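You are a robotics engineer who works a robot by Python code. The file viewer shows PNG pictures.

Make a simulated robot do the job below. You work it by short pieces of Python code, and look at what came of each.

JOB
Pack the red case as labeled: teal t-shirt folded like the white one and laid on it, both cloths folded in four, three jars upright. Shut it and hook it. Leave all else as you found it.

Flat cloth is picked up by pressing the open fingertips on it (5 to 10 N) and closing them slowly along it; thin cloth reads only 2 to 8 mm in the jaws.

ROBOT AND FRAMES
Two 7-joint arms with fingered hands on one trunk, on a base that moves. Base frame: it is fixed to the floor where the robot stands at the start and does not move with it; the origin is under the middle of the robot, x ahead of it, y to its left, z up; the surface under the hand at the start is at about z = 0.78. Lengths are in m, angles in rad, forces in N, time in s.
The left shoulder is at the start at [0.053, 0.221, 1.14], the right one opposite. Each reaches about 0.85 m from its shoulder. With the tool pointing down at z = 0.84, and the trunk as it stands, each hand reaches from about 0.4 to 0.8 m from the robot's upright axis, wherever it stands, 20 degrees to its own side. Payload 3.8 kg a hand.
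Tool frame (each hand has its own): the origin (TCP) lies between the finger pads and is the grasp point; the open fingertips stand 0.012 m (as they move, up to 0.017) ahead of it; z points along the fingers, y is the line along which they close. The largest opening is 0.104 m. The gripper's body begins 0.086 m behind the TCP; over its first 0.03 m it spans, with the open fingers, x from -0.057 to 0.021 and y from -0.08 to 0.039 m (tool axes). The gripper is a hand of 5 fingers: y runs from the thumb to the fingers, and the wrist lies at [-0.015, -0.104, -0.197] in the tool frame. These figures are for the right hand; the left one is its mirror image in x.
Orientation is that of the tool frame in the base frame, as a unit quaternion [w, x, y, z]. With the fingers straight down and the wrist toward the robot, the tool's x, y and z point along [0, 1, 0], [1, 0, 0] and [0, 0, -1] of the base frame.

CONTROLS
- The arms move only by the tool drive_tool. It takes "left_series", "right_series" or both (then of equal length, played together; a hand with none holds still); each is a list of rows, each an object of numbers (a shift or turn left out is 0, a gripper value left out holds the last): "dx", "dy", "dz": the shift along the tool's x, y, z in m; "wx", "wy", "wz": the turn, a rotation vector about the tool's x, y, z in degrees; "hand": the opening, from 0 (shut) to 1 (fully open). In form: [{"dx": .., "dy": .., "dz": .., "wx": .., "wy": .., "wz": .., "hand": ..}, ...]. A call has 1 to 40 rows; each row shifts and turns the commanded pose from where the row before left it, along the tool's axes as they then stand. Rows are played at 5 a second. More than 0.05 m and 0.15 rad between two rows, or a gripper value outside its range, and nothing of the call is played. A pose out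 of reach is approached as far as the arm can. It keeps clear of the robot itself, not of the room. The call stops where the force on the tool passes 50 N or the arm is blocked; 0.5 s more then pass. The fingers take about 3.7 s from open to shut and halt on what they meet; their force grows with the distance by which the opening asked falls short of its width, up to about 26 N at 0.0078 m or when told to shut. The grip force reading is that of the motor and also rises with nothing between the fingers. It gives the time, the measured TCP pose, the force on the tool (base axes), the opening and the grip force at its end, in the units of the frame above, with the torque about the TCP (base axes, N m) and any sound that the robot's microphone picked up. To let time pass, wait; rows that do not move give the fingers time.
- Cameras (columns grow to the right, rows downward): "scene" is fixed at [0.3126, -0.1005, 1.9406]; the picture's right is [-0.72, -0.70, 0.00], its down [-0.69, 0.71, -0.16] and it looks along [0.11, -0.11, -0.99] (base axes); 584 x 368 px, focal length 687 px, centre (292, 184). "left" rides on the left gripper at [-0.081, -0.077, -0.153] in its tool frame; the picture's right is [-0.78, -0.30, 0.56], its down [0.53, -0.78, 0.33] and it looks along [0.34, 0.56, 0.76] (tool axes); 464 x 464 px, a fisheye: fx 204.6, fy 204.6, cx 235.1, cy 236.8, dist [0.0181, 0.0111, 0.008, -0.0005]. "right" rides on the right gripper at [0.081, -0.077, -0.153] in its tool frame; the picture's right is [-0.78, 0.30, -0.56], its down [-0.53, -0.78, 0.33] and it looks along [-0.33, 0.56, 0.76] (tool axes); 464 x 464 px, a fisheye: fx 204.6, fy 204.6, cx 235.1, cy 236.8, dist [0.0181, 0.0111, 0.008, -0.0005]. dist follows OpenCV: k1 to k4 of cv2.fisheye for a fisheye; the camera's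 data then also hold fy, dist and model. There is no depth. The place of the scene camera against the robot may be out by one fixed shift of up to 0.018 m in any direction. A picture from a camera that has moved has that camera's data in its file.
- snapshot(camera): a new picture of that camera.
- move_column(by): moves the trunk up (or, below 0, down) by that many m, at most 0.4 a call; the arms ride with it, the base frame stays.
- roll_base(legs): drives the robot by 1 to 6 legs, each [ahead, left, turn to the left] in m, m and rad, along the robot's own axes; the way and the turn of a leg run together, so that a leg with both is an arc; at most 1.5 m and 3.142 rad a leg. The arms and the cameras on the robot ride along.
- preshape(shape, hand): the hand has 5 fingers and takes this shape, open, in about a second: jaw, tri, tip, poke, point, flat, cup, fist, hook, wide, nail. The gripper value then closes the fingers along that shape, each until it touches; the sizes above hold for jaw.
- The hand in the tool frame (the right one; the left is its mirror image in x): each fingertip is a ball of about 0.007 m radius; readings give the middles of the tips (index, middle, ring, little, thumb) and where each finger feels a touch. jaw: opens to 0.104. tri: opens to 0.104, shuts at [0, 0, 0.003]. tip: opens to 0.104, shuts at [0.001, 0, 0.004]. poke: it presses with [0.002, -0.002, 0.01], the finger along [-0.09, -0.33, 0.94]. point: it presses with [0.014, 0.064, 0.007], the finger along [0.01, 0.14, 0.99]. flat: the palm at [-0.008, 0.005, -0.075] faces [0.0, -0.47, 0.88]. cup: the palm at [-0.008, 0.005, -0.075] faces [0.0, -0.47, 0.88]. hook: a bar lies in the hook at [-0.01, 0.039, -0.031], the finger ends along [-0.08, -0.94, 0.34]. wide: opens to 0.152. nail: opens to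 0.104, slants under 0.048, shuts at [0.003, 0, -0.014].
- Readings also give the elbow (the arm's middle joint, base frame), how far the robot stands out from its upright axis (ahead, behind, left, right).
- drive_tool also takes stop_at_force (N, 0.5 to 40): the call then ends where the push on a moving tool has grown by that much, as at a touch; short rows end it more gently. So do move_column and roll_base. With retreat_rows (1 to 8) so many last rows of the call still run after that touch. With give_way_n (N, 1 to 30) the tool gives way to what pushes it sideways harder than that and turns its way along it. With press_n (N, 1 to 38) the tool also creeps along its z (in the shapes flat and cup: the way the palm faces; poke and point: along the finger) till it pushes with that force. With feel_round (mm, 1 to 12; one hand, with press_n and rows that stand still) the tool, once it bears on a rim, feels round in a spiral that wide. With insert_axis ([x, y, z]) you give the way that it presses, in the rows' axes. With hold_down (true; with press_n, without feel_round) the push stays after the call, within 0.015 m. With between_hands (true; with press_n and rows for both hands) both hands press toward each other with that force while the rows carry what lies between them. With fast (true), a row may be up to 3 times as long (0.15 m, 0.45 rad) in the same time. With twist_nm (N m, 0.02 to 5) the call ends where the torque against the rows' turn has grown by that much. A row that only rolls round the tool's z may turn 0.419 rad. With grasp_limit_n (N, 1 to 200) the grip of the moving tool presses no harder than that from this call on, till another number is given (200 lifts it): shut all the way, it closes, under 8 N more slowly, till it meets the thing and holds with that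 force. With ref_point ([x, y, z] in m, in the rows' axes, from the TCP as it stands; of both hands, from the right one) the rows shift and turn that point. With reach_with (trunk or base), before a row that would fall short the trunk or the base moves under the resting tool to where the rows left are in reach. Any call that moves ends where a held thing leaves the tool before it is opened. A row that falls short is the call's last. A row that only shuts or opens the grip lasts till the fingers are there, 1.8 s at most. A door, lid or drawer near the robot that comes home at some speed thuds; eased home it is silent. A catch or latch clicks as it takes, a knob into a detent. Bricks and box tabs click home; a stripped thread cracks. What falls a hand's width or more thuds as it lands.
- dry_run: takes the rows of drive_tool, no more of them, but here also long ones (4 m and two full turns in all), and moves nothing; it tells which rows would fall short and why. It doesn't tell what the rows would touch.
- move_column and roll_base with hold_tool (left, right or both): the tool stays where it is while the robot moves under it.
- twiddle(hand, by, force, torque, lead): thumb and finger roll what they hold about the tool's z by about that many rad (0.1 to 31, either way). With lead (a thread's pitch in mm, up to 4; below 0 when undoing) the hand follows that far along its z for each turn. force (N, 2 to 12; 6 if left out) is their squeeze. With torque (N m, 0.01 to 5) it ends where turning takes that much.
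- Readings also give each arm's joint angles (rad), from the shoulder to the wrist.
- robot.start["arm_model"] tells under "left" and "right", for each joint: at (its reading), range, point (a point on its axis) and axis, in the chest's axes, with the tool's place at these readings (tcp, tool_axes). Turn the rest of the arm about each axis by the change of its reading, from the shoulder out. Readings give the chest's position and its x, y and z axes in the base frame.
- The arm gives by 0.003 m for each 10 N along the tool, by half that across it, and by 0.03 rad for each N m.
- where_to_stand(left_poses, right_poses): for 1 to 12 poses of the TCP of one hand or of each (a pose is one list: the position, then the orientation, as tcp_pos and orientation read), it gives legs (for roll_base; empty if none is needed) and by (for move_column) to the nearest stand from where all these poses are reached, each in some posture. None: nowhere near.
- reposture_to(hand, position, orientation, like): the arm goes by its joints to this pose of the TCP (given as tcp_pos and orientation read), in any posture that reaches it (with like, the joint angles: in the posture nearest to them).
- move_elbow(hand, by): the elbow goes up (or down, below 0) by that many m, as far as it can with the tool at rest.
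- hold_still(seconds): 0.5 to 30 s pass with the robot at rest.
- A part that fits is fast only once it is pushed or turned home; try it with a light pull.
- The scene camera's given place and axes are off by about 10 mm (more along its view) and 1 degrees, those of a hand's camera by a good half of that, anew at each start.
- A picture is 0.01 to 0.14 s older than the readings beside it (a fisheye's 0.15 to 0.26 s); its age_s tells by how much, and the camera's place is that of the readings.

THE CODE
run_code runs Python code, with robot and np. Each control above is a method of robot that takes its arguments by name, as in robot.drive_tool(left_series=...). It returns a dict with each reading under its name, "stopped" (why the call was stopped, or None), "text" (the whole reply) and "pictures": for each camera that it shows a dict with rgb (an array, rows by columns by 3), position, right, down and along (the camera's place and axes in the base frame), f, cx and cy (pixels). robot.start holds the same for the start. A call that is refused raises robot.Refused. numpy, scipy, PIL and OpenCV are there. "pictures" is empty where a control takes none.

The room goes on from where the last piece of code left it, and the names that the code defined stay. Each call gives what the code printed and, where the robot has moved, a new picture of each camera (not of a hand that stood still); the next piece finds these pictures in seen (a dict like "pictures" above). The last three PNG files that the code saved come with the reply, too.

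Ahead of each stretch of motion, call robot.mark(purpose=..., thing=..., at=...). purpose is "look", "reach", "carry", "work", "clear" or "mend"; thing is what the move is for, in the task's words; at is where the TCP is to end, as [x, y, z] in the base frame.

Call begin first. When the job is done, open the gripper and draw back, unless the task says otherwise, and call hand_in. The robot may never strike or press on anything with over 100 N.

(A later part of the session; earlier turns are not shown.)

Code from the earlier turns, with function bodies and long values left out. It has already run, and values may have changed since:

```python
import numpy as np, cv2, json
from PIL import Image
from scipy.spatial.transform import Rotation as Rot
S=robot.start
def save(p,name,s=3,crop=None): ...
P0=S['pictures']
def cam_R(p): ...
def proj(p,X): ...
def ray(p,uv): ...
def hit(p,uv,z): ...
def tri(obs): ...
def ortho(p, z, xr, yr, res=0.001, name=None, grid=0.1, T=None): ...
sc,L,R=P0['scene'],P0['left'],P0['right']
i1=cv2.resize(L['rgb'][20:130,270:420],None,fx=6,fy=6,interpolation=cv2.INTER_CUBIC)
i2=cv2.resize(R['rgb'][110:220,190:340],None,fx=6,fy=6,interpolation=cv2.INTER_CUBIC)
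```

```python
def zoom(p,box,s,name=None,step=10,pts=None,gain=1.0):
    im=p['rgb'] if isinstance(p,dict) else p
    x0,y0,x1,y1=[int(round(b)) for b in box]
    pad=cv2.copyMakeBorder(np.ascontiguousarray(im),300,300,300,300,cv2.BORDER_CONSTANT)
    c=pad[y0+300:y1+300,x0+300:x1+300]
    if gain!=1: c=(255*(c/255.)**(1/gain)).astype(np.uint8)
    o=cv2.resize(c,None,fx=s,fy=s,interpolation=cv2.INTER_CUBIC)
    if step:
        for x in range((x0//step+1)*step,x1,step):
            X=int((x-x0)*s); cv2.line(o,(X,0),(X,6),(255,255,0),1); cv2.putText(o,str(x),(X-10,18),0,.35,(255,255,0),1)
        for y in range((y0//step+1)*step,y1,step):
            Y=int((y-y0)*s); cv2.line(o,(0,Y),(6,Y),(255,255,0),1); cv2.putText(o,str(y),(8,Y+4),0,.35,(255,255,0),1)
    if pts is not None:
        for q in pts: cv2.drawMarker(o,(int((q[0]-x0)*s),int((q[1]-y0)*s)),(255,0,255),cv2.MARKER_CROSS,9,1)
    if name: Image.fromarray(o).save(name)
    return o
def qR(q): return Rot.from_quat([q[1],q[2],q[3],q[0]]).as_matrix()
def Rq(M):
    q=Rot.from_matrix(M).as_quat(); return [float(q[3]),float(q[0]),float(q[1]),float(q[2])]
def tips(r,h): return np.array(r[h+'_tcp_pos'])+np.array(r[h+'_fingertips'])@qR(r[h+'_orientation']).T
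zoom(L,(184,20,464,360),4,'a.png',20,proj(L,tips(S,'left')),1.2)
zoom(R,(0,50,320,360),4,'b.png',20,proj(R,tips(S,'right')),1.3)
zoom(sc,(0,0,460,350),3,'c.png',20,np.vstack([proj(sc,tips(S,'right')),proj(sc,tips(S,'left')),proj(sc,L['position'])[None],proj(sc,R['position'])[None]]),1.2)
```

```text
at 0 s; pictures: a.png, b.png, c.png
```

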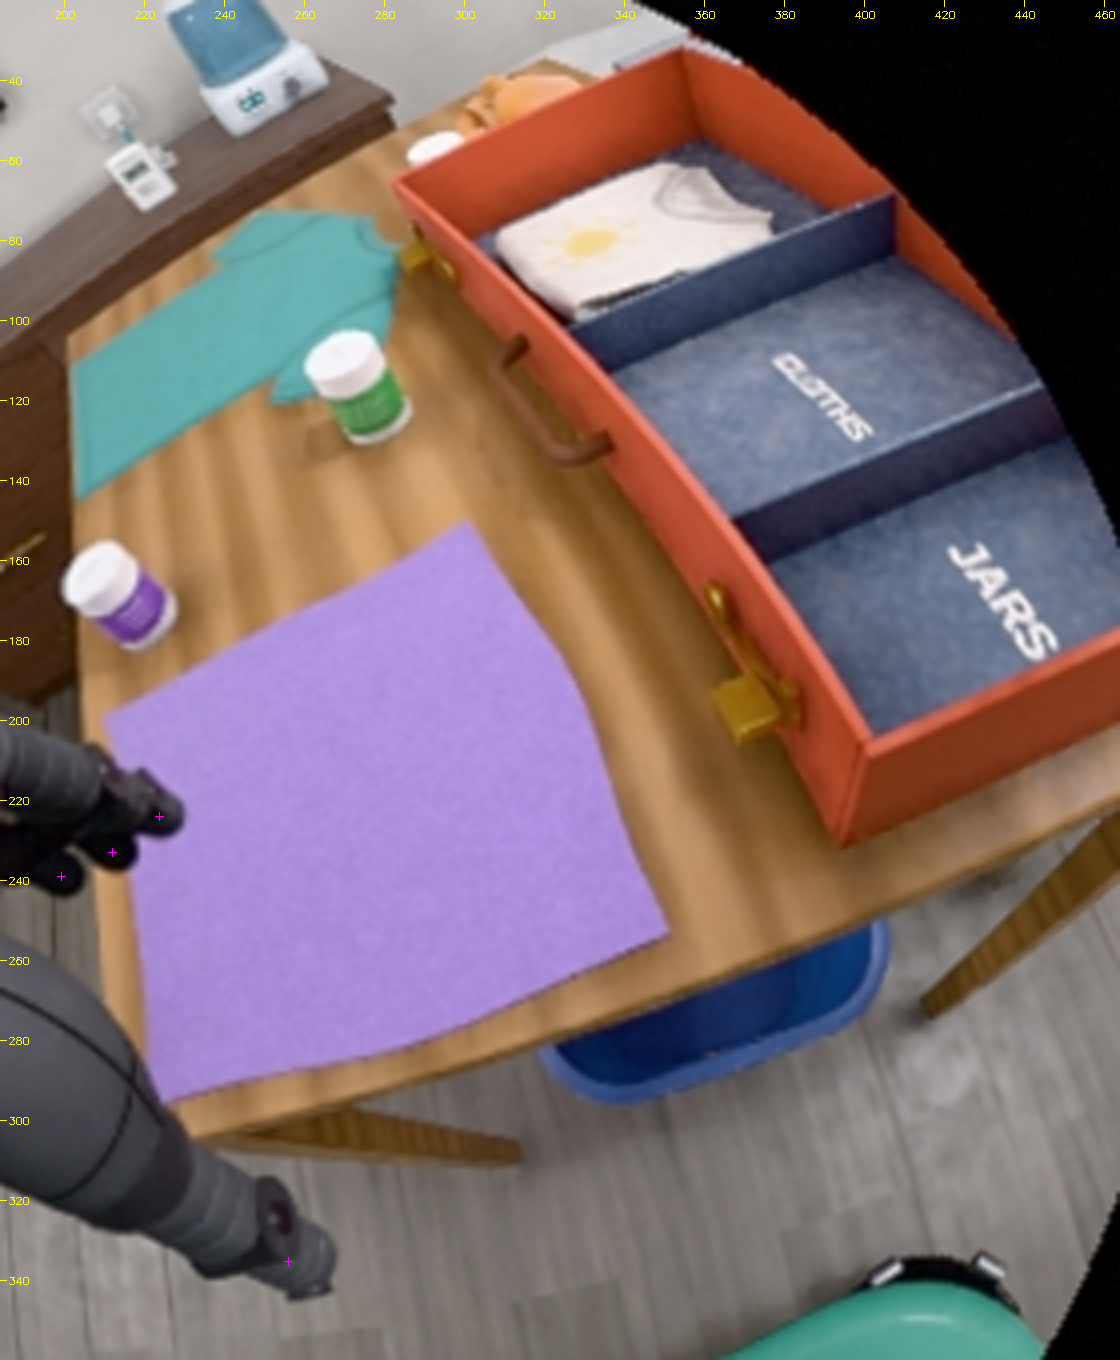

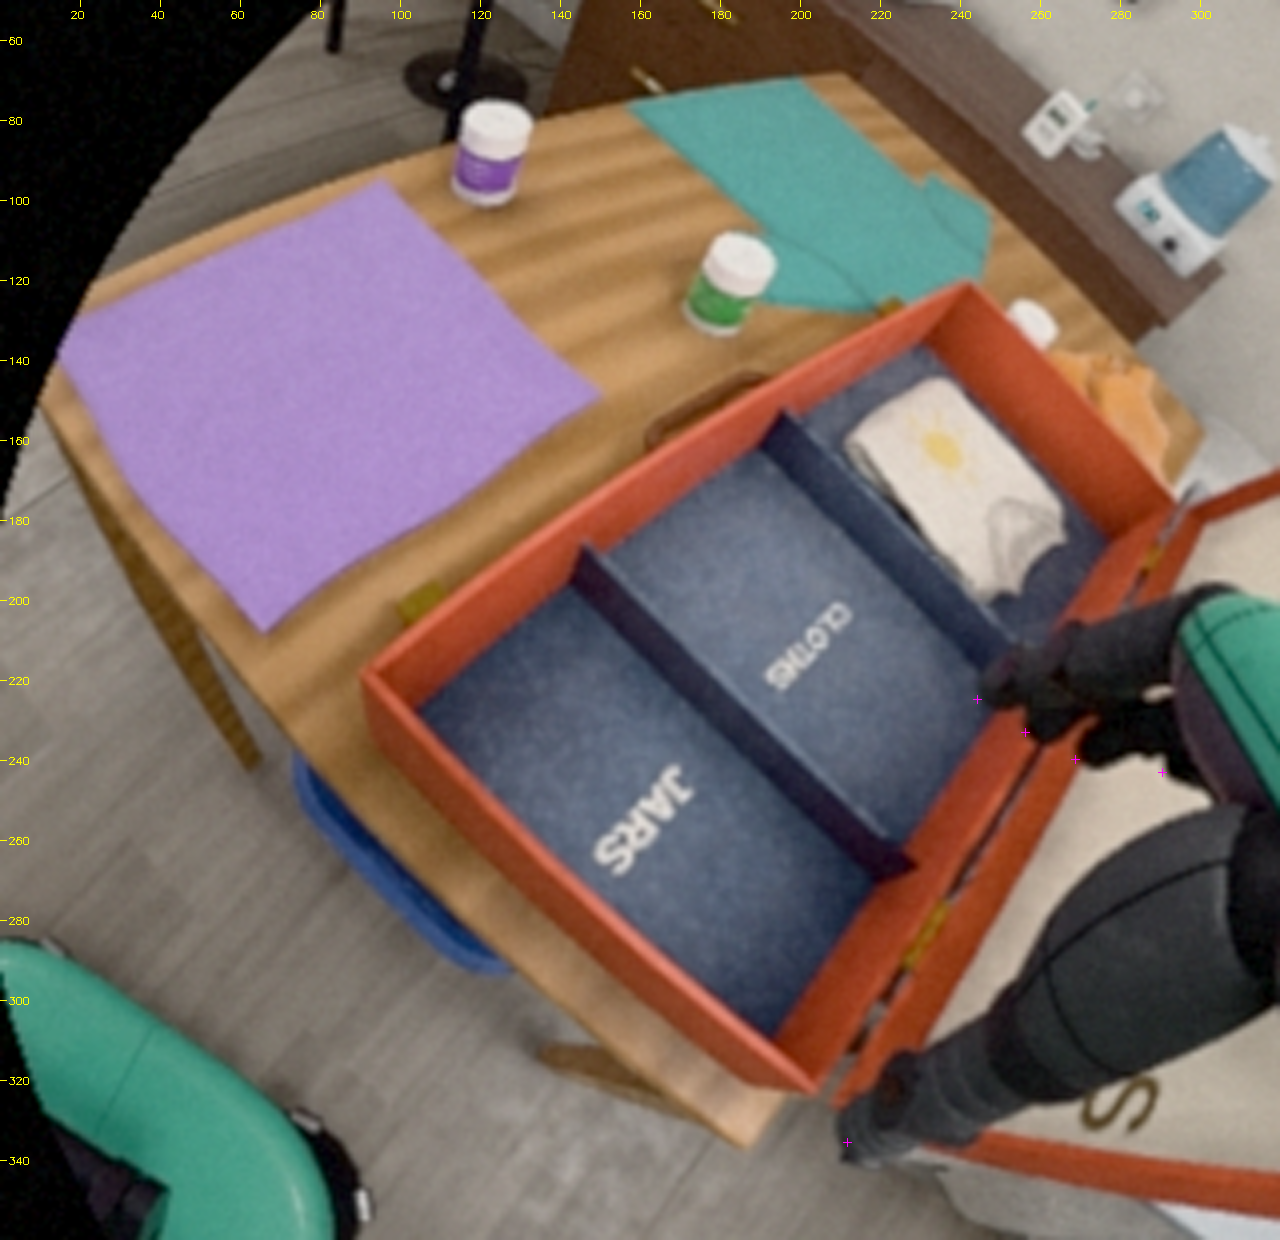

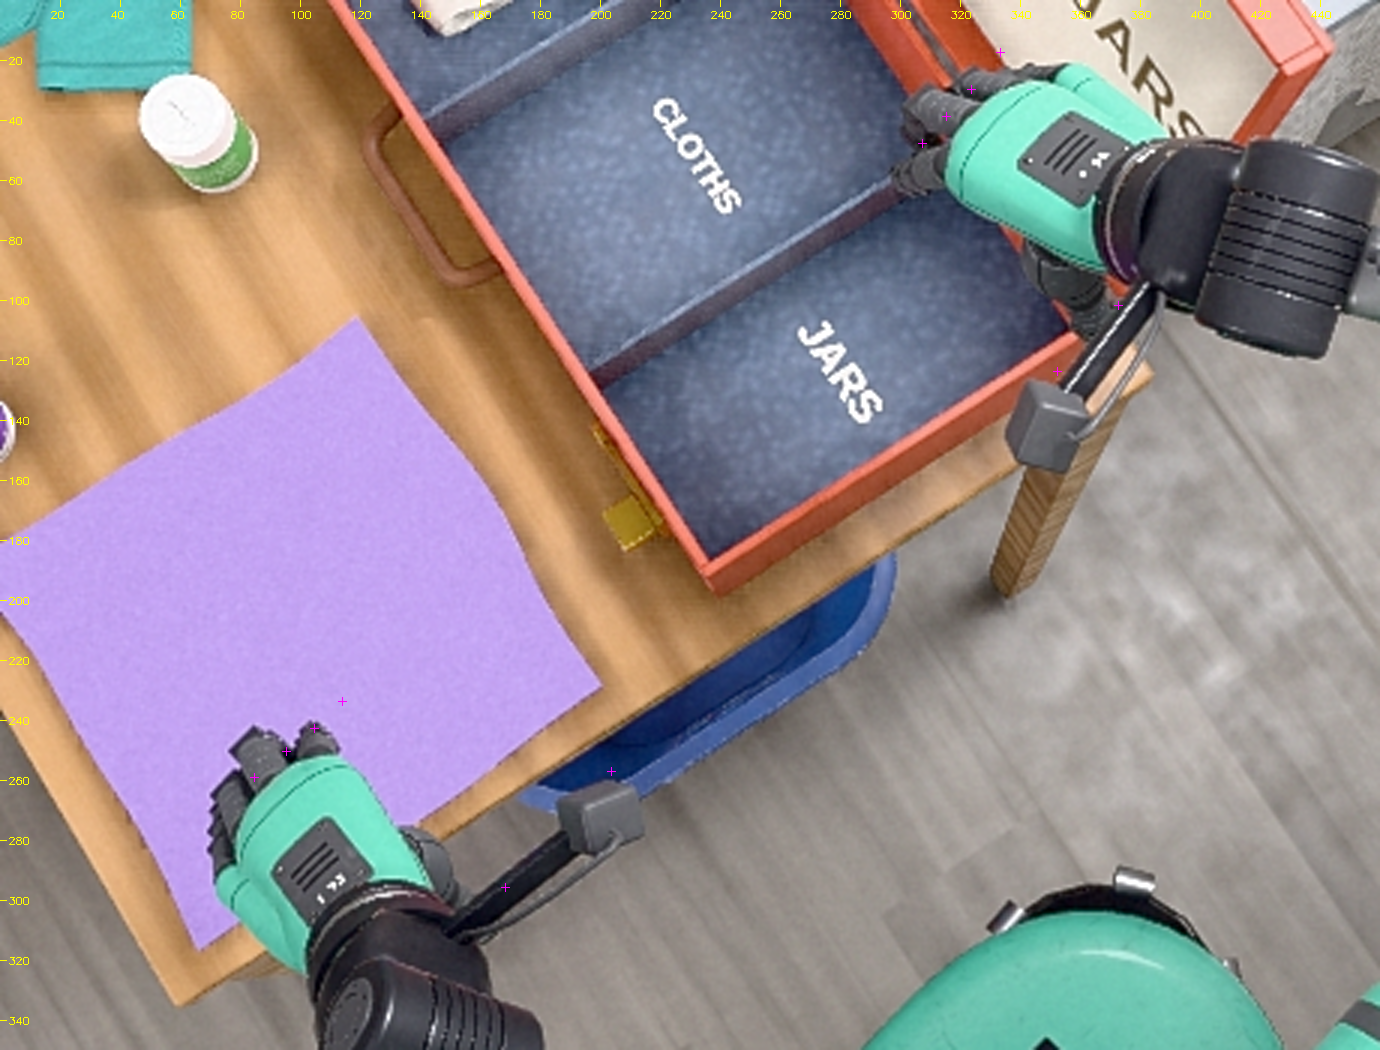

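```python
from scipy.optimize import least_squares
def zl(u,v): return (184+u/4,20+v/4)
def zr(u,v): return (u/4,50+v/4)
def zs(u,v): return (u/3,v/3)
OB={ # name: (left,right,scene,plane)
'pA':((468,519),(605,396),(357,315),'t'),'pB':((671,934),(265,634),(603,686),'t'),'pC':((160,1103),None,(198,951),'t'),'pD':((102,718),(381,178),None,'t'),
'cNF':((866,747),(361,670),(706,573),'r'),'cNFb':((843,846),None,(721,596),'t'),'cFF':((391,181),(971,281),None,'r'),'cFB':((688,46),(1176,499),None,'r'),
'gcap':((345,358),(742,257),(183,116),None),'pcap':((99,573),(497,121),None,None),
'hemN':((79,500),(626,104),None,'t'),'hemF':((70,370),(803,79),None,'t'),'cuffN':((272,403),None,(37,90),'t'),'cuffF':((213,260),(932,173),None,'t'),'cuffF2':((257,212),(990,211),None,'t'),
'tFL':((66,337),(845,73),None,'t'),'tFR':((548,60),(1207,432),None,'t'),'tNR':(None,(750,1148),(1155,376),'t'),
'sun':((590,243),(942,450),None,None),'JARS':((1003,601),(645,820),(840,372),None),'CLOTHS':((822,396),(808,647),(697,156),None),
'legR':((928,1012),(540,1055),(1008,588),'f'),'legL':((520,1153),(254,765),None,'f'),
'hum':((252,100),(1148,213),None,None),'dres':((394,99),(1224,270),None,None)}
FT={'left':[(0,zl(163,815)),(1,zl(113,848)),(2,zl(60,872)),(4,zl(305,1268))],'right':[(0,zr(1001,685)),(1,zr(1046,718)),(2,zr(1100,745)),(4,zr(866,1135))]}
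CAL={'left':np.zeros(6),'right':np.zeros(6),'scene':np.zeros(6)}
def corr(p,c):
    M=cam_R(p); q=dict(p); M2=Rot.from_rotvec(c[:3]).as_matrix()@M
    q['right'],q['down'],q['along']=M2; q['position']=p['position']+M.T@c[3:6]; return q
names=list(OB); X0=[]
for n in names:
    o=OB[n]; X0.append(tri([(p,z(*u)) for p,z,u in zip((L,R,sc),(zl,zr,zs),o[:3]) if u])[0])
def res(x):
    cl,cr,cs=x[:6],x[6:12],x[12:18]; zt,zrim=x[18:20]; X=x[20:].reshape(-1,3)
    cams=(corr(L,cl),corr(R,cr),corr(sc,cs)); r=[]
    for n,Xi in zip(names,X):
        o=OB[n]
        for p,z,u in zip(cams,(zl,zr,zs),o[:3]):
            if u: r+=list((proj(p,Xi)-z(*u))/(1.5 if o[3]=='f' else 0.7))
        if o[3]=='t': r.append((Xi[2]-zt)/0.002)
        if o[3]=='r': r.append((Xi[2]-zrim)/0.001)
        if o[3]=='f': r.append((Xi[2])/0.01)
    for h,p in zip(('left','right'),cams):
        T=tips(S,h)
        for i,u in FT[h]: r+=list((proj(p,T[i])-u)/3.0)
    for c in (cl,cr): r+=list(c[:3]/0.012)+list(c[3:]/0.005)
    r+=list(cs[:3]/0.018)+list(cs[3:]/0.014)+[(zt-0.78)/0.006]
    return np.array(r)
x0=np.concatenate([np.zeros(18),[0.78,0.86],np.ravel(X0)])
sol=least_squares(res,x0,loss='soft_l1'); x=sol.x
np.set_printoptions(precision=4,suppress=True,linewidth=150)
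print(sol.cost,x[:6],x[6:12],x[12:18],x[18:20],sep='\n')
CAL={'left':x[:6],'right':x[6:12],'scene':x[12:18]}
PT=dict(zip(names,x[20:].reshape(-1,3)))
for n in names: print(n,PT[n])
Lc,Rc,scc=corr(L,CAL['left']),corr(R,CAL['right']),corr(sc,CAL['scene'])
print('cNB',hit(Rc,zr(819,1090),x[19]),'tNL',hit(scc,zs(180,1006),x[18]),'cap3',hit(Rc,zr(1033,320),PT['gcap'][2]))
```

```text
45.094167654405204
[-0.0132  0.0062 -0.0042 -0.0003  0.0031  0.0022]
[ 0.0156  0.0126  0.0086 -0.0028  0.0003  0.0016]
[-0.0116  0.0036  0.0043  0.0108 -0.0069  0.0144]
[0.7773 0.8602]
pA [ 0.7615 -0.1404  0.7779]
pB [ 0.5053 -0.0895  0.7773]
pC [0.5603 0.1674 0.7765]
pD [0.8191 0.1237 0.7775]
cNF [ 0.4956 -0.1708  0.8602]
cNFb [ 0.4942 -0.1716  0.7769]
cFF [ 1.0315 -0.2887  0.86  ]
cFB [ 0.9679 -0.5364  0.8604]
gcap [ 0.8905 -0.1498  0.8373]
pcap [0.8624 0.0603 0.8412]
hemN [1.0806 0.0779 0.7775]
hemF [1.3578 0.0228 0.7768]
cuffN [ 0.996  -0.1027  0.7779]
cuffF [ 1.3422 -0.1779  0.7773]
cuffF2 [ 1.3715 -0.2573  0.7773]
tFL [1.4535 0.0068 0.7771]
tFR [ 1.295  -0.6272  0.777 ]
tNR [ 0.4074 -0.4365  0.7772]
sun [ 0.9033 -0.3548  0.7956]
JARS [ 0.5368 -0.312   0.7783]
CLOTHS [ 0.688  -0.3453  0.7794]
legR [ 0.4299 -0.4038 -0.0004]
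legL [0.5553 0.1532 0.0003]
hum [ 1.7824 -0.4423  0.7885]
dres [ 2.3803 -0.9002  0.475 ]
cNB [ 0.4403 -0.4244  0.8602] tNL [0.5454 0.1946 0.7773] cap3 [ 1.0892 -0.3578  0.8373]
at 0 s; pictures: none, as the robot has not moved
```

```python
YAW=np.radians(-12.3); O=np.array([0.5454,0.1946]); ZT=0.7773
TF=(O,YAW)
RT=Rot.from_euler('z',YAW).as_matrix()
def W(u,v,z): return np.array([O[0],O[1],0])+RT@np.array([u,v,z],float)
def U(X): return (np.asarray(X,float)-np.array([O[0],O[1],0]))@RT
for n in names: print(n,U(PT[n]))
print('robot',U([0,0,0]),'cap3',U(hit(Rc,zr(1033,320),PT['gcap'][2])))
def C(p,k): return corr(p,CAL[k])
for n,k in zip('abc',['scene','left','right']):
    ortho(C(P0[k],k),ZT,(-0.1,1.0),(-0.8,0.1),0.001,n+'.png',T=TF)
```

```text
pA [ 0.2825 -0.2812  0.7779]
pB [ 0.0214 -0.2861  0.7773]
pC [ 0.0204 -0.0234  0.7765]
pD [ 0.2826 -0.011   0.7775]
cNF [ 0.0292 -0.3676  0.8602]
cNFb [ 0.028  -0.3687  0.7769]
cFF [ 0.5779 -0.3686  0.86  ]
cFB [ 0.5685 -0.6242  0.8604]
gcap [ 0.4106 -0.263   0.8373]
pcap [ 0.3383 -0.0637  0.8412]
hemN [0.5478 0.     0.7775]
hemF [0.8304 0.0052 0.7768]
cuffN [ 0.5036 -0.1945  0.7779]
cuffF [ 0.8579 -0.1943  0.7773]
cuffF2 [ 0.9034 -0.2655  0.7773]
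tFL [0.9273 0.0099 0.7771]
tFR [ 0.9075 -0.6432  0.777 ]
tNR [-0.0004 -0.6461  0.7772]
sun [ 0.4668 -0.4606  0.7956]
JARS [ 0.0995 -0.4968  0.7783]
CLOTHS [ 0.2544 -0.4971  0.7794]
legR [ 0.0146 -0.6093 -0.0004]
legL [ 0.0185 -0.0383  0.0003]
hum [ 1.3443 -0.3587  0.7885]
dres [ 2.026  -0.6788  0.475 ]
robot [-0.4914 -0.3063  0.    ] cap3 [ 0.649  -0.4238  0.8373]
at 0 s; pictures: a.png, b.png, c.png
```

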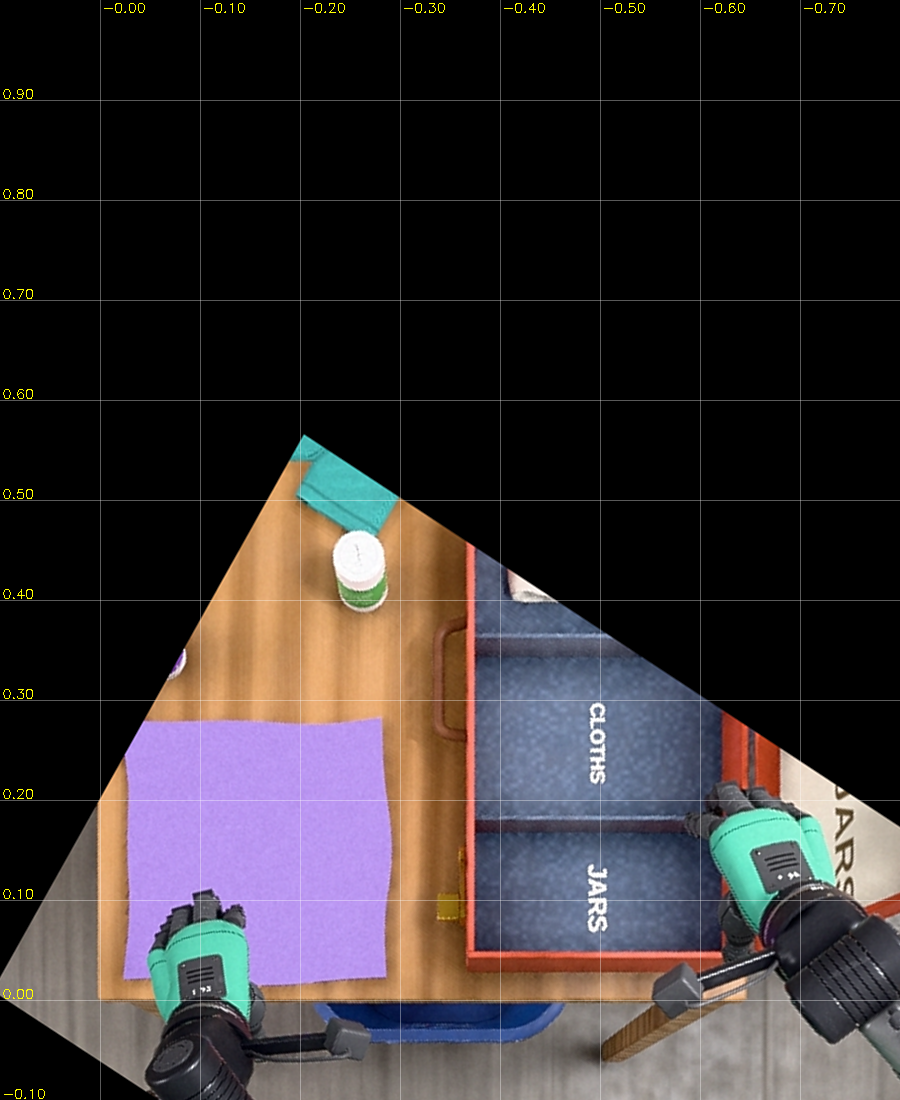

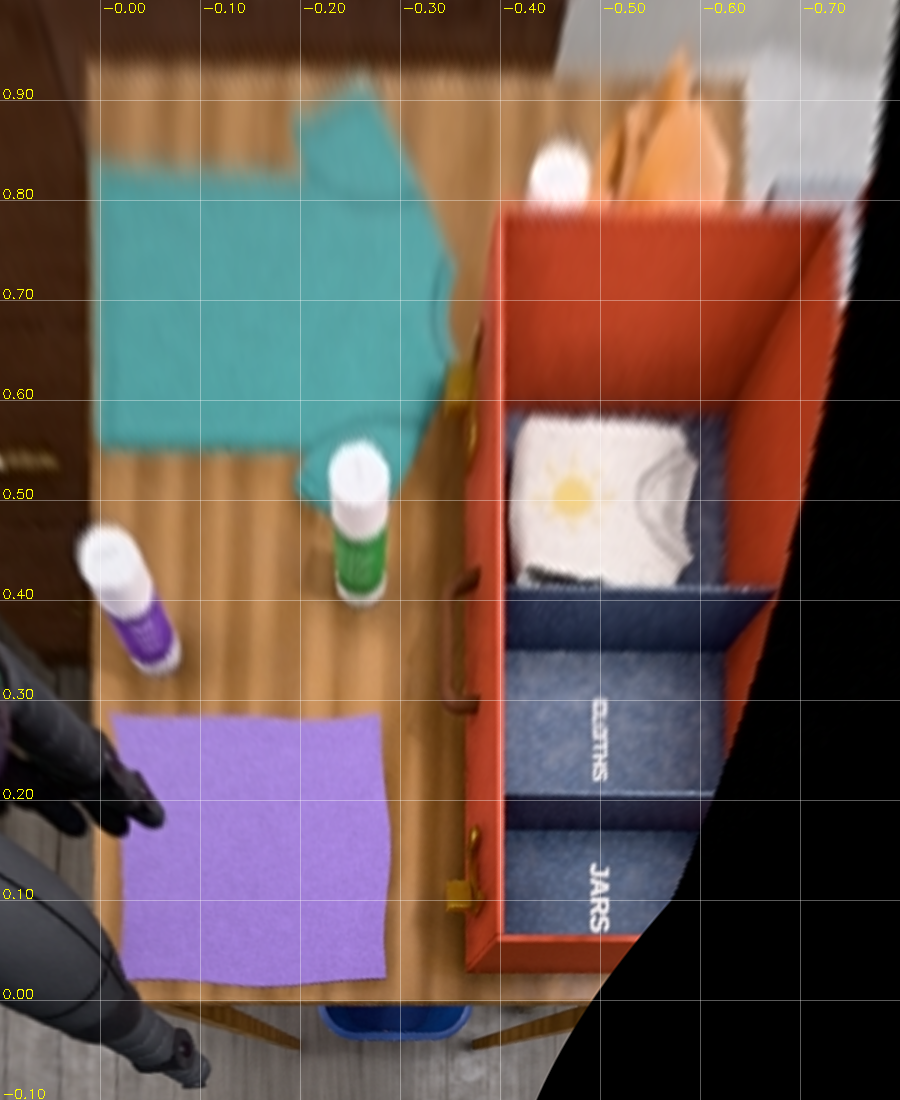

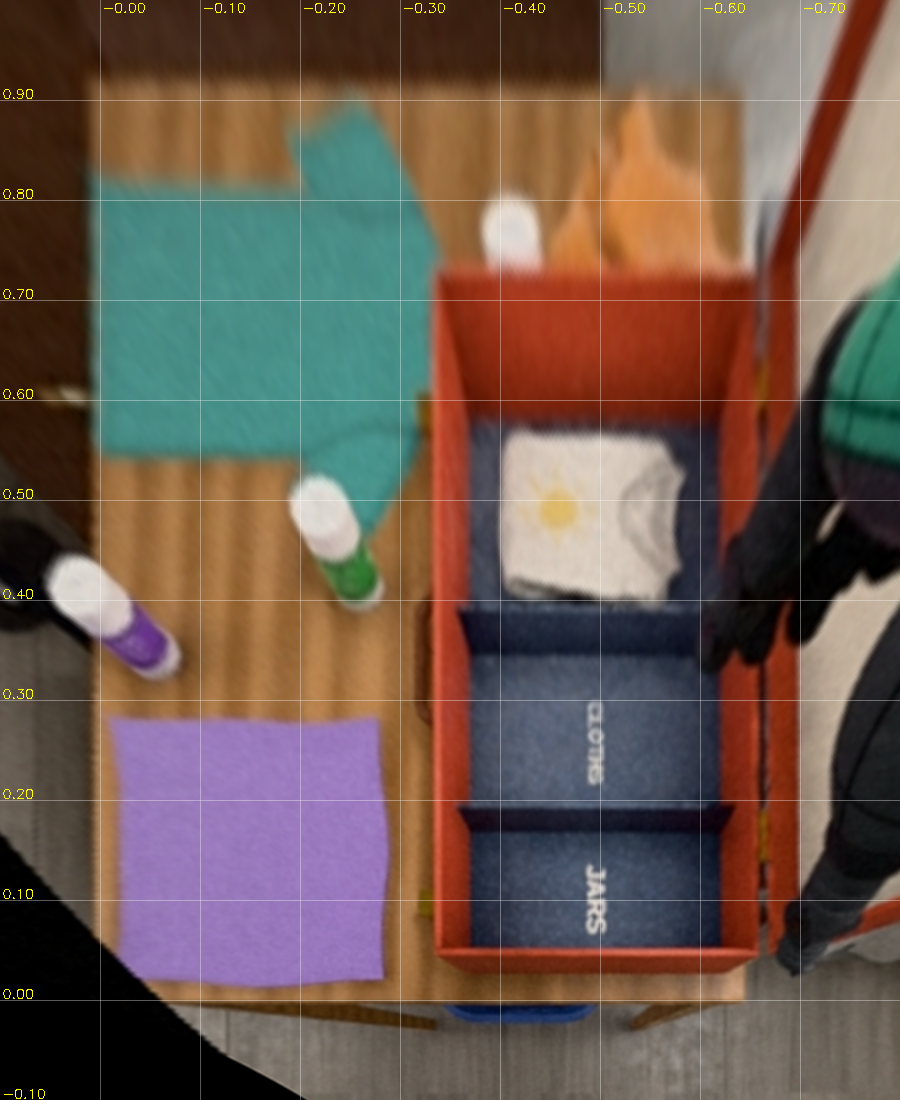

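```python
def hitU(p,uv,ax,val):
    o=U(p['position']); d=ray(p,uv)@RT; return o+d*(val-o[ax])/d[ax]
print('lid near outer',hitU(scc,zs(1334,48),0,0.028),'near lip',hitU(scc,zs(1281,72),0,0.028))
print('lid far lip',hitU(Rc,(1108/3,445/3),0,0.578),'tab',hitU(Rc,(1172/3,574/3),0,0.323),hitU(Rc,(1184/3,631/3),0,0.283),hitU(Rc,(1140/3,583/3),0,0.323))
print('peg',hitU(Rc,(1137/3,485/3),0,0.51))
for a,b in [((708,686),(603,510)),((738,743),(625,550)),((781,722),(658,531)),((750,675),(634,492))]:
    X,e=tri([(Lc,zl(*a)),(scc,zs(*b))]); print('hook tab',U(X),e)
print('pivot',hitU(Lc,zl(716,598),1,-0.362))
AM=S['arm_model']
def fk(h,q,full=False):
    m=AM[h]; Rm=np.eye(3); t=np.zeros(3); pts=[];axs=[]
    for i in range(7):
        a=np.array(m['axis'][i]); a=a/np.linalg.norm(a); p=np.array(m['point'][i])
        pts.append(Rm@p+t); axs.append(Rm@a)
        Ri=Rot.from_rotvec(a*(q[i]-m['at'][i])).as_matrix()
        t=t+Rm@(p-Ri@p); Rm=Rm@Ri
    A=np.array(m['tool_axes']).T; u_,s_,v_=np.linalg.svd(A)
    out=(Rm@np.array(m['tcp'])+t, Rm@(u_@v_))
    return out+(np.array(pts),np.array(axs)) if full else out
def chest(r):
    A=np.array(r['chest axes']).T; u_,s_,v_=np.linalg.svd(A); return np.array(r['chest position']),u_@v_
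cp,cR=chest(S)
for h in('left','right'):
    p,Rm,pts,_=fk(h,S[h+'_joint angles'],True); print(h,cp+cR@p,S[h+'_tcp_pos'],(cR@Rm).round(2).tolist()); print(cp+pts@cR.T)
RD=np.array([[0,1,0],[1,0,0],[0,0,-1.]]).T
def ORI(yaw=0,pitch=0,roll=0):
    # table-frame yaw of the tool's y; pitch>0: fingers point ahead (along y); roll>0: fingers point to the left
    return RT@Rot.from_euler('z',yaw,degrees=True).as_matrix()@Rot.from_euler('y',-pitch,degrees=True).as_matrix()@Rot.from_euler('x',roll,degrees=True).as_matrix()@RD
def pose(u,v,z,*a): return list(W(u,v,z))+Rq(ORI(*a))
print(robot.where_to_stand(left_poses=[pose(0.338,-0.064,0.82),pose(0.1,-0.5,0.82,-20),pose(0.03,-0.04,0.79,-30)],right_poses=[pose(0.41,-0.263,0.82),pose(0.1,-0.42,0.82),pose(0.03,-0.27,0.79,30)]))
print(robot.where_to_stand(left_poses=[pose(0.78,-0.53,0.79,-90)]))
print(robot.where_to_stand(right_poses=[pose(0.467,-0.55,0.81,-90)]))
```

```text
lid near outer [ 0.028  -0.7051  1.1076] near lip [ 0.028  -0.6744  1.1225]
lid far lip [ 0.578  -0.6838  1.1162] tab [ 0.323  -0.6991  1.1394] [ 0.283  -0.7147  1.1354] [ 0.323  -0.695   1.1179]
peg [ 0.51   -0.7079  1.127 ]
hook tab [ 0.0982 -0.3392  0.816 ] [[0.5, 0.1], [-0.5, -0.0]]
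hook tab [ 0.0725 -0.3386  0.8122] [[-0.4, -0.1], [0.4, 0.1]]
hook tab [ 0.0717 -0.3587  0.8143] [[0.1, 0.1], [-0.2, -0.0]]
hook tab [ 0.0989 -0.3591  0.8092] [[0.4, 0.1], [-0.4, -0.1]]
pivot [ 0.1364 -0.362   0.8159]
left [0.4917 0.0234 0.9689] [0.492, 0.0237, 0.9684] [[0.0, 1.0, -0.0], [1.0, -0.0, -0.0], [-0.0, -0.0, -1.0]]
[[0.0527 0.152  1.1398]
 [0.0527 0.221  1.1398]
 [0.1251 0.266  1.1197]
 [0.3107 0.347  1.0787]
 [0.3553 0.2509 1.1043]
 [0.3883 0.0394 1.1666]
 [0.4212 0.0391 1.1226]]
right [ 0.4706 -0.3597  1.0409] [0.4705, -0.3594, 1.0399] [[0.0, 1.0, 0.01], [1.0, -0.0, 0.01], [0.01, 0.01, -1.0]]
[[ 0.0527 -0.1522  1.1398]
 [ 0.0527 -0.2212  1.1398]
 [ 0.0475 -0.3067  1.1582]
 [ 0.0641 -0.5067  1.207 ]
 [ 0.1692 -0.4822  1.2224]
 [ 0.3651 -0.3764  1.2374]
 [ 0.3984 -0.376   1.1936]]
{'stopped': None, 'text': 'legs: [[0.15, -0.15, 0.0]]\nby: -0.1', 'legs': [[0.15, -0.15, 0.0]], 'by': -0.1, 'pictures': {}}
{'stopped': None, 'text': 'legs: None\nby: None', 'legs': None, 'by': None, 'pictures': {}}
{'stopped': None, 'text': 'legs: [[0.15, -0.15, 0.0], [0.0, 0.0, 0.524]]\nby: -0.2', 'legs': [[0.15, -0.15, 0.0], [0.0, 0.0, 0.524]], 'by': -0.2, 'pictures': {}}
at 0 s; pictures: scene
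```

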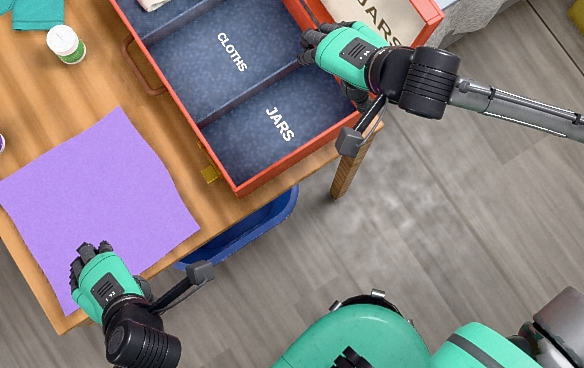

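```python
from scipy.interpolate import PchipInterpolator
LIM={h:np.array(AM[h]['range']) for h in AM}
def ik(h,p,Rm,q0,n=80,margin=0.06):
    q=np.array(q0,float); lo,hi=LIM[h][:,0]+margin,LIM[h][:,1]-margin; mid=(lo+hi)/2
    for it in range(n):
        pp,RR,pts,axs=fk(h,q,True)
        e=np.r_[p-pp,0.3*Rot.from_matrix(Rm@RR.T).as_rotvec()]
        if np.linalg.norm(e)<3e-4 and it>3: break
        J=np.vstack([np.cross(axs,pp-pts).T,0.3*axs.T])
        Ji=J.T@np.linalg.inv(J@J.T+1e-3*np.eye(6))
        z=(q-mid)/(hi-lo)*2; g=-0.1*z**5
        dq=Ji@e+(np.eye(7)-Ji@J)@g*(it<n-20)
        dq*=min(1,0.3/np.abs(dq).max()); q=np.clip(q+dq,lo,hi)
    return q,np.linalg.norm(e)
def chest_at(stand,ch):
    # stand: (u,v,heading in table frame, deg); ch: (ahead,z,pitch)
    Rb=RT@Rot.from_euler('z',stand[2],degrees=True).as_matrix()
    return W(stand[0],stand[1],0)+Rb@np.array([ch[0],0,ch[1]]),Rb@Rot.from_euler('y',ch[2]).as_matrix()
CH0=(0.0134,1.1455,0.1494)
QN={'left':np.array([1.0,0.9,-0.8,1.7,1.1,-1.3,0.9]),'right':np.array([1.0,0.9,-0.8,1.7,1.1,-1.3,0.9])}
def test(h,stand,ch,poses,q0=None):
    c,Rc_=chest_at(stand,ch); q=QN[h] if q0 is None else q0
    for ps in poses:
        q,e=ik(h,Rc_.T@(W(*ps[:3])-c),Rc_.T@ORI(*ps[3:]),q)
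        pts=fk(h,q,True)[2]
        print(h[0],ps,'err %.3f'%e,q.round(2),'elb',U(c+Rc_@pts[3]).round(2))
for st in [(-0.33,-0.21,0),(-0.40,-0.21,0)]:
    print(st)
    test('left',st,CH0,[(0.338,-0.064,0.82,0),(0.1,-0.42,0.82,-45),(0.1,-0.5,0.82,-45),(0.25,-0.04,0.79,-20),(0.05,-0.04,0.79,-20),(0.05,-0.04,0.79,-20,30)])
    test('right',st,CH0,[(0.41,-0.263,0.82,0),(0.41,-0.263,0.82,0,15),(0.1,-0.5,0.82,0),(0.25,-0.26,0.79,20),(0.05,-0.26,0.79,20),(0.05,-0.26,0.79,20,30),(0.26,-0.55,0.8,0)])
```

```text
(-0.33, -0.21, 0)
l (0.338, -0.064, 0.82, 0) err 0.000 [ 1.16  0.51 -1.06  1.31  0.63 -1.13  0.74] elb [-0.04  0.13  1.01]
l (0.1, -0.42, 0.82, -45) err 0.000 [ 1.12  0.01 -1.35  1.56  0.56 -1.22  0.68] elb [-0.03 -0.02  0.98]
l (0.1, -0.5, 0.82, -45) err 0.000 [ 1.25 -0.26 -1.47  1.21  0.65 -1.11  0.75] elb [-0.03 -0.09  1.02]
l (0.25, -0.04, 0.79, -20) err 0.000 [ 1.19  0.88 -1.32  1.67  0.89 -0.87  0.57] elb [-0.09  0.22  1.04]
l (0.05, -0.04, 0.79, -20) err 0.000 [ 0.84  1.31 -1.26  2.41  0.48 -0.95  0.99] elb [-0.2   0.29  1.07]
l (0.05, -0.04, 0.79, -20, 30) err 0.000 [ 0.37  1.41 -1.19  2.41 -0.78 -0.75  1.8 ] elb [-0.25  0.3   1.07]
r (0.41, -0.263, 0.82, 0) err 0.000 [ 1.4  -0.   -1.15  0.51  0.7  -0.93  0.6 ] elb [ 0.   -0.4   1.06]
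r (0.41, -0.263, 0.82, 0, 15) err 0.000 [ 1.28  0.21 -1.26  0.95  0.37 -0.86  1.  ] elb [-0.01 -0.47  1.02]
r (0.1, -0.5, 0.82, 0) err 0.000 [ 0.91  1.52 -1.18  2.29  0.67 -0.9   1.09] elb [-0.24 -0.72  1.12]
r (0.25, -0.26, 0.79, 20) err 0.000 [ 1.12  0.56 -1.23  1.6   0.67 -1.06  0.71] elb [-0.06 -0.56  1.  ]
r (0.05, -0.26, 0.79, 20) err 0.000 [ 0.89  0.84 -1.32  2.31  0.34 -1.31  1.09] elb [-0.13 -0.63  0.98]
r (0.05, -0.26, 0.79, 20, 30) err 0.000 [ 0.6   0.97 -1.43  2.36 -0.61 -1.05  1.47] elb [-0.19 -0.65  0.97]
r (0.26, -0.55, 0.8, 0) err 0.000 [ 1.15  1.12 -1.25  1.6   0.95 -0.82  0.64] elb [-0.14 -0.68  1.07]
(-0.4, -0.21, 0)
l (0.338, -0.064, 0.82, 0) err 0.000 [ 1.31  0.26 -1.05  0.77  0.71 -0.97  0.51] elb [-0.08  0.06  1.04]
l (0.1, -0.42, 0.82, -45) err 0.000 [ 1.18 -0.06 -1.29  1.29  0.67 -1.1   0.5 ] elb [-0.09 -0.03  1.  ]
l (0.1, -0.5, 0.82, -45) err 0.010 [ 1.34 -0.34 -1.46  0.87  0.83 -0.95  0.54] elb [-0.1  -0.11  1.04]
l (0.25, -0.04, 0.79, -20) err 0.000 [ 1.28  0.69 -1.34  1.32  1.04 -0.81  0.37] elb [-0.12  0.17  1.04]
l (0.05, -0.04, 0.79, -20) err 0.000 [ 1.08  1.17 -1.38  2.18  0.64 -0.91  0.89] elb [-0.23  0.27  1.06]
l (0.05, -0.04, 0.79, -20, 30) err 0.000 [ 0.65  1.3  -1.28  2.24 -0.55 -0.64  1.69] elb [-0.29  0.28  1.05]
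r (0.41, -0.263, 0.82, 0) err 0.055 [ 1.5  -0.17 -1.38  0.11  1.05 -0.71  0.43] elb [-0.07 -0.35  1.08]
r (0.41, -0.263, 0.82, 0, 15) err 0.019 [ 1.44 -0.14 -1.34  0.19  0.7  -0.51  0.7 ] elb [-0.07 -0.36  1.07]
r (0.1, -0.5, 0.82, 0) err 0.000 [ 1.06  1.32 -1.22  2.05  0.77 -0.94  0.94] elb [-0.26 -0.71  1.09]
r (0.25, -0.26, 0.79, 20) err 0.000 [ 1.25  0.41 -1.29  1.23  0.82 -0.93  0.55] elb [-0.09 -0.52  1.02]
r (0.05, -0.26, 0.79, 20) err 0.000 [ 1.05  0.78 -1.35  2.1   0.49 -1.2   1.02] elb [-0.17 -0.62  1.  ]
r (0.05, -0.26, 0.79, 20, 30) err 0.000 [ 0.73  0.91 -1.38  2.2  -0.43 -0.94  1.44] elb [-0.23 -0.64  0.97]
r (0.26, -0.55, 0.8, 0) err 0.000 [ 1.32  0.9  -1.37  1.24  1.09 -0.78  0.47] elb [-0.16 -0.64  1.07]
at 0 s; pictures: none, as the robot has not moved
```

```python
ST={'r':S}; FR=[]
def keep(r):
    ST['r']={**ST['r'],**r}
    for k,p in r.get('pictures',{}).items(): FR.append((k,p,r))
    return r
keep(S)
def cur(h): r=ST['r']; return np.array(r[h+'_tcp_pos']),qR(r[h+'_orientation'])
def ypr(Rm):
    M=RT.T@Rm@RD.T; a=Rot.from_matrix(M).as_euler('ZYX',degrees=True); return np.array([a[0],-a[1],a[2]])
def show(r=None,hands=('left','right')):
    r=r or ST['r']
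    if r.get('stopped'): print('STOPPED:',r['stopped'])
    for h in hands:
        if h+'_tcp_pos' in r:
            print(h,U(r[h+'_tcp_pos']).round(4),ypr(qR(r[h+'_orientation'])).round(1),'F',(np.array(r[h+'_ft_force'])@RT).round(1),'gap',r[h+'_finger_gap'],'gf',r[h+'_finger_force'],'q',np.round(r[h+'_joint angles'],2))
    for l in r['text'].split('\n'):
        if any(w in l for w in('sound','touch','short','heard','thud','click','left the')): print('  |',l)
def stand_now():
    x,y,a=ST['r']['robot x, y, heading']; s=U([x,y,0]); return (s[0],s[1],np.degrees(a-YAW))
def leg(a,b):
    th=np.radians(b[2]-a[2]); d=Rot.from_euler('z',-a[2],degrees=True).as_matrix()[:2,:2]@np.array([b[0]-a[0],b[1]-a[1]])
    V=np.eye(2) if abs(th)<1e-6 else np.array([[np.sin(th),-(1-np.cos(th))],[1-np.cos(th),np.sin(th)]])/th
    w=np.linalg.solve(V,d); return [float(w[0]),float(w[1]),float(th)]
GAP={'left':0.104,'right':0.104}
def sample(h,wps,start=None,g0=None):
    # wps: (row index, (u,v,z), ori (yaw,pitch,roll) or matrix or None, gap or None)
    p0,R0=start or cur(h); ts=[0]; ps=[U(p0)]; Rs=[R0]; gs=[GAP[h] if g0 is None else g0]
    for w in wps:
        ts.append(w[0]); ps.append(ps[-1] if w[1] is None else np.array(w[1],float))
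        o=w[2] if len(w)>2 else None
        Rs.append(Rs[-1] if o is None else (o if np.shape(o)==(3,3) else ORI(*o)))
        gs.append(w[3] if len(w)>3 and w[3] is not None else gs[-1])
    ts=np.array(ts,float); T=np.arange(0,int(ts[-1])+1)
    def ip(y):
        y=np.array(y,float); return PchipInterpolator(np.r_[ts[0]-1,ts,ts[-1]+1],np.concatenate([y[:1],y,y[-1:]]))(T)
    Pp=ip(ps); G=ip(gs)
    rv=[Rot.from_matrix(Rs[i].T@Rs[i+1]).as_rotvec() for i in range(len(Rs)-1)]
    cs=np.r_[0,np.cumsum([np.linalg.norm(v)+1e-9 for v in rv])]; s=ip(cs); RR=[]
    for x in s:
        i=int(np.clip(np.searchsorted(cs,x)-1,0,len(rv)-1)); RR.append(Rs[i]@Rot.from_rotvec(rv[i]*(x-cs[i])/(cs[i+1]-cs[i])).as_matrix())
    return [W(*p) for p in Pp],RR,G,any(len(w)>3 and w[3] is not None for w in wps)
def to_rows(Pp,RR,G,useg):
    rows=[]
    for i in range(1,len(Pp)):
        d=RR[i-1].T@(Pp[i]-Pp[i-1]); w=np.degrees(Rot.from_matrix(RR[i-1].T@RR[i]).as_rotvec())
        r=dict(zip(('dx','dy','dz','wx','wy','wz'),[round(float(x),6) for x in np.r_[d,w]]))
        if useg: r['hand']=float(np.clip(G[i]/0.104,0,1))
        rows.append(r)
    return rows
def build(left=None,right=None):
    out={}
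    for h,w in(('left',left),('right',right)):
        if w: out[h+'_series']=to_rows(*sample(h,w))
    n=max(len(v) for v in out.values())
    for k,v in out.items():
        v+=[{'dx':0.0} for _ in range(n-len(v))]
        ms=max(np.linalg.norm([r.get(a,0) for a in('dx','dy','dz')]) for r in v); mw=max(np.linalg.norm([r.get(a,0) for a in('wx','wy','wz')]) for r in v)
        if ms>0.0499 or mw>8.55: print('TOO FAST',k,round(ms,4),round(mw,2))
    return out
def dry(left=None,right=None):
    print(robot.dry_run(**build(left,right))['text'])
def go(left=None,right=None,quiet=False,**kw):
    b=build(left,right); r=keep(robot.drive_tool(**b,**kw))
    for h in('left','right'):
        g=[x['hand'] for x in b.get(h+'_series',[]) if 'hand' in x]
        if g: GAP[h]=g[-1]*0.104
    if not quiet: show(r,[h for h,w in(('left',left),('right',right)) if w])
    return r
def mark(p,t,at): robot.mark(purpose=p,thing=t,at=[float(x) for x in W(*at)])
def snap(k):
    r=robot.snapshot(camera=k); p=r['pictures'][k]; FR.append((k,p,ST['r'])); return C(p,k)
mark('reach','jars',(0.338,-0.064,0.92))
lg=leg(stand_now(),(-0.335,-0.22,0)); print(lg)
r=keep(robot.roll_base(legs=[lg])); print(r['text']); show(); print(stand_now())
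```

```text
[0.165269772427105, 0.06819416536222832, -0.21367549799530255]
clock: 2.4
left_tcp_pos: [0.6584, -0.0325, 0.9681]
left_orientation: [-0.001, 0.779, 0.627, -0.004]
left_ft_force: [0.2, -0.1, -0.2]
left_moment: [0.01, 0.01, -0.01]
left_finger_gap: 0.1036
left_finger_force: 0.0
left_shape: jaw
left_fingertips: [[-0.0061, 0.059, 0.0035], [0.0117, 0.0592, 0.004], [0.028, 0.0601, 0.0005], [0.0434, 0.0571, -0.0189], [-0.0002, -0.0591, 0.0019]]
left_joint angles: [1.449, 0.539, -1.22, 2.014, 0.808, -1.703, 1.279]
left_elbow: [0.5499, 0.3219, 1.078]
right_tcp_pos: [0.5563, -0.4018, 1.0396]
right_orientation: [-0.001, 0.779, 0.627, 0.005]
right_ft_force: [-0.6, 0.3, 0.5]
right_moment: [-0.05, -0.06, -0.02]
right_finger_gap: 0.1036
right_finger_force: 0.0
right_shape: jaw
right_fingertips: [[0.0062, 0.0577, 0.0038], [-0.0111, 0.0585, 0.0038], [-0.0274, 0.0586, 0.0003], [-0.0431, 0.0568, -0.019], [-0.0004, -0.0595, 0.0026]]
right_joint angles: [0.426, 1.791, -0.079, 2.096, 1.529, -1.068, 0.574]
right_elbow: [0.127, -0.4589, 1.2068]
trunk travel left (down, up): [-0.218, 0.238]
robot x, y, heading: [0.1744, 0.0507, -0.213]
stands out: [0.57, 0.37, 0.41, 0.58]
chest position: [0.186, 0.0464, 1.1455]
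chest axes: [[0.9661, -0.2103, -0.1496], [0.2126, 0.9771, -0.0001], [0.1462, -0.0317, 0.9887]]
left [ 0.1588 -0.1978  0.9681] [-0.  -0.4 -0.3] F [ 0.2 -0.1 -0.2] gap 0.1036 gf 0.0 q [ 1.45  0.54 -1.22  2.01  0.81 -1.7   1.28]
right [ 0.1377 -0.5804  1.0396] [-0.   0.3  0.5] F [-0.7  0.2  0.5] gap 0.1036 gf 0.0 q [ 0.43  1.79 -0.08  2.1   1.53 -1.07  0.57]
(np.float64(-0.3318288355305136), np.float64(-0.21963113146925073), np.float64(0.09599896371346696))
at 2 s; pictures: scene, right, left
```

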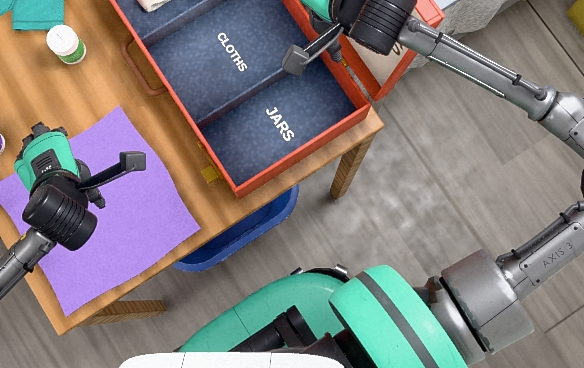

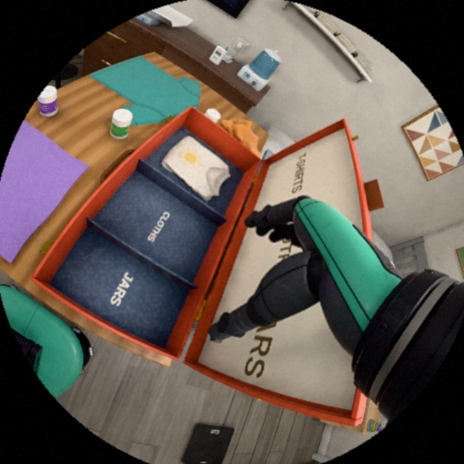

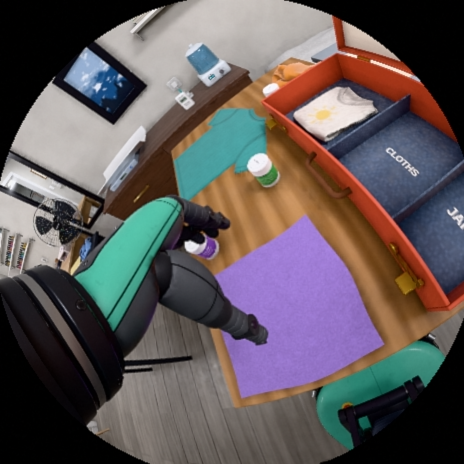

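```python
P1=dict(seen)
for k in('left','right'): FR.append((k,P1[k],ST['r']))
L1,R1=C(P1['left'],'left'),C(P1['right'],'right')
allp=np.array([PT[n] for n in names])
zoom(L1,(160,40,464,420),3.5,'a.png',20,proj(L1,allp),1.2)
zoom(R1,(0,40,380,430),3.5,'b.png',20,proj(R1,allp),1.3)
```

```text
at 2 s; pictures: a.png, b.png
```

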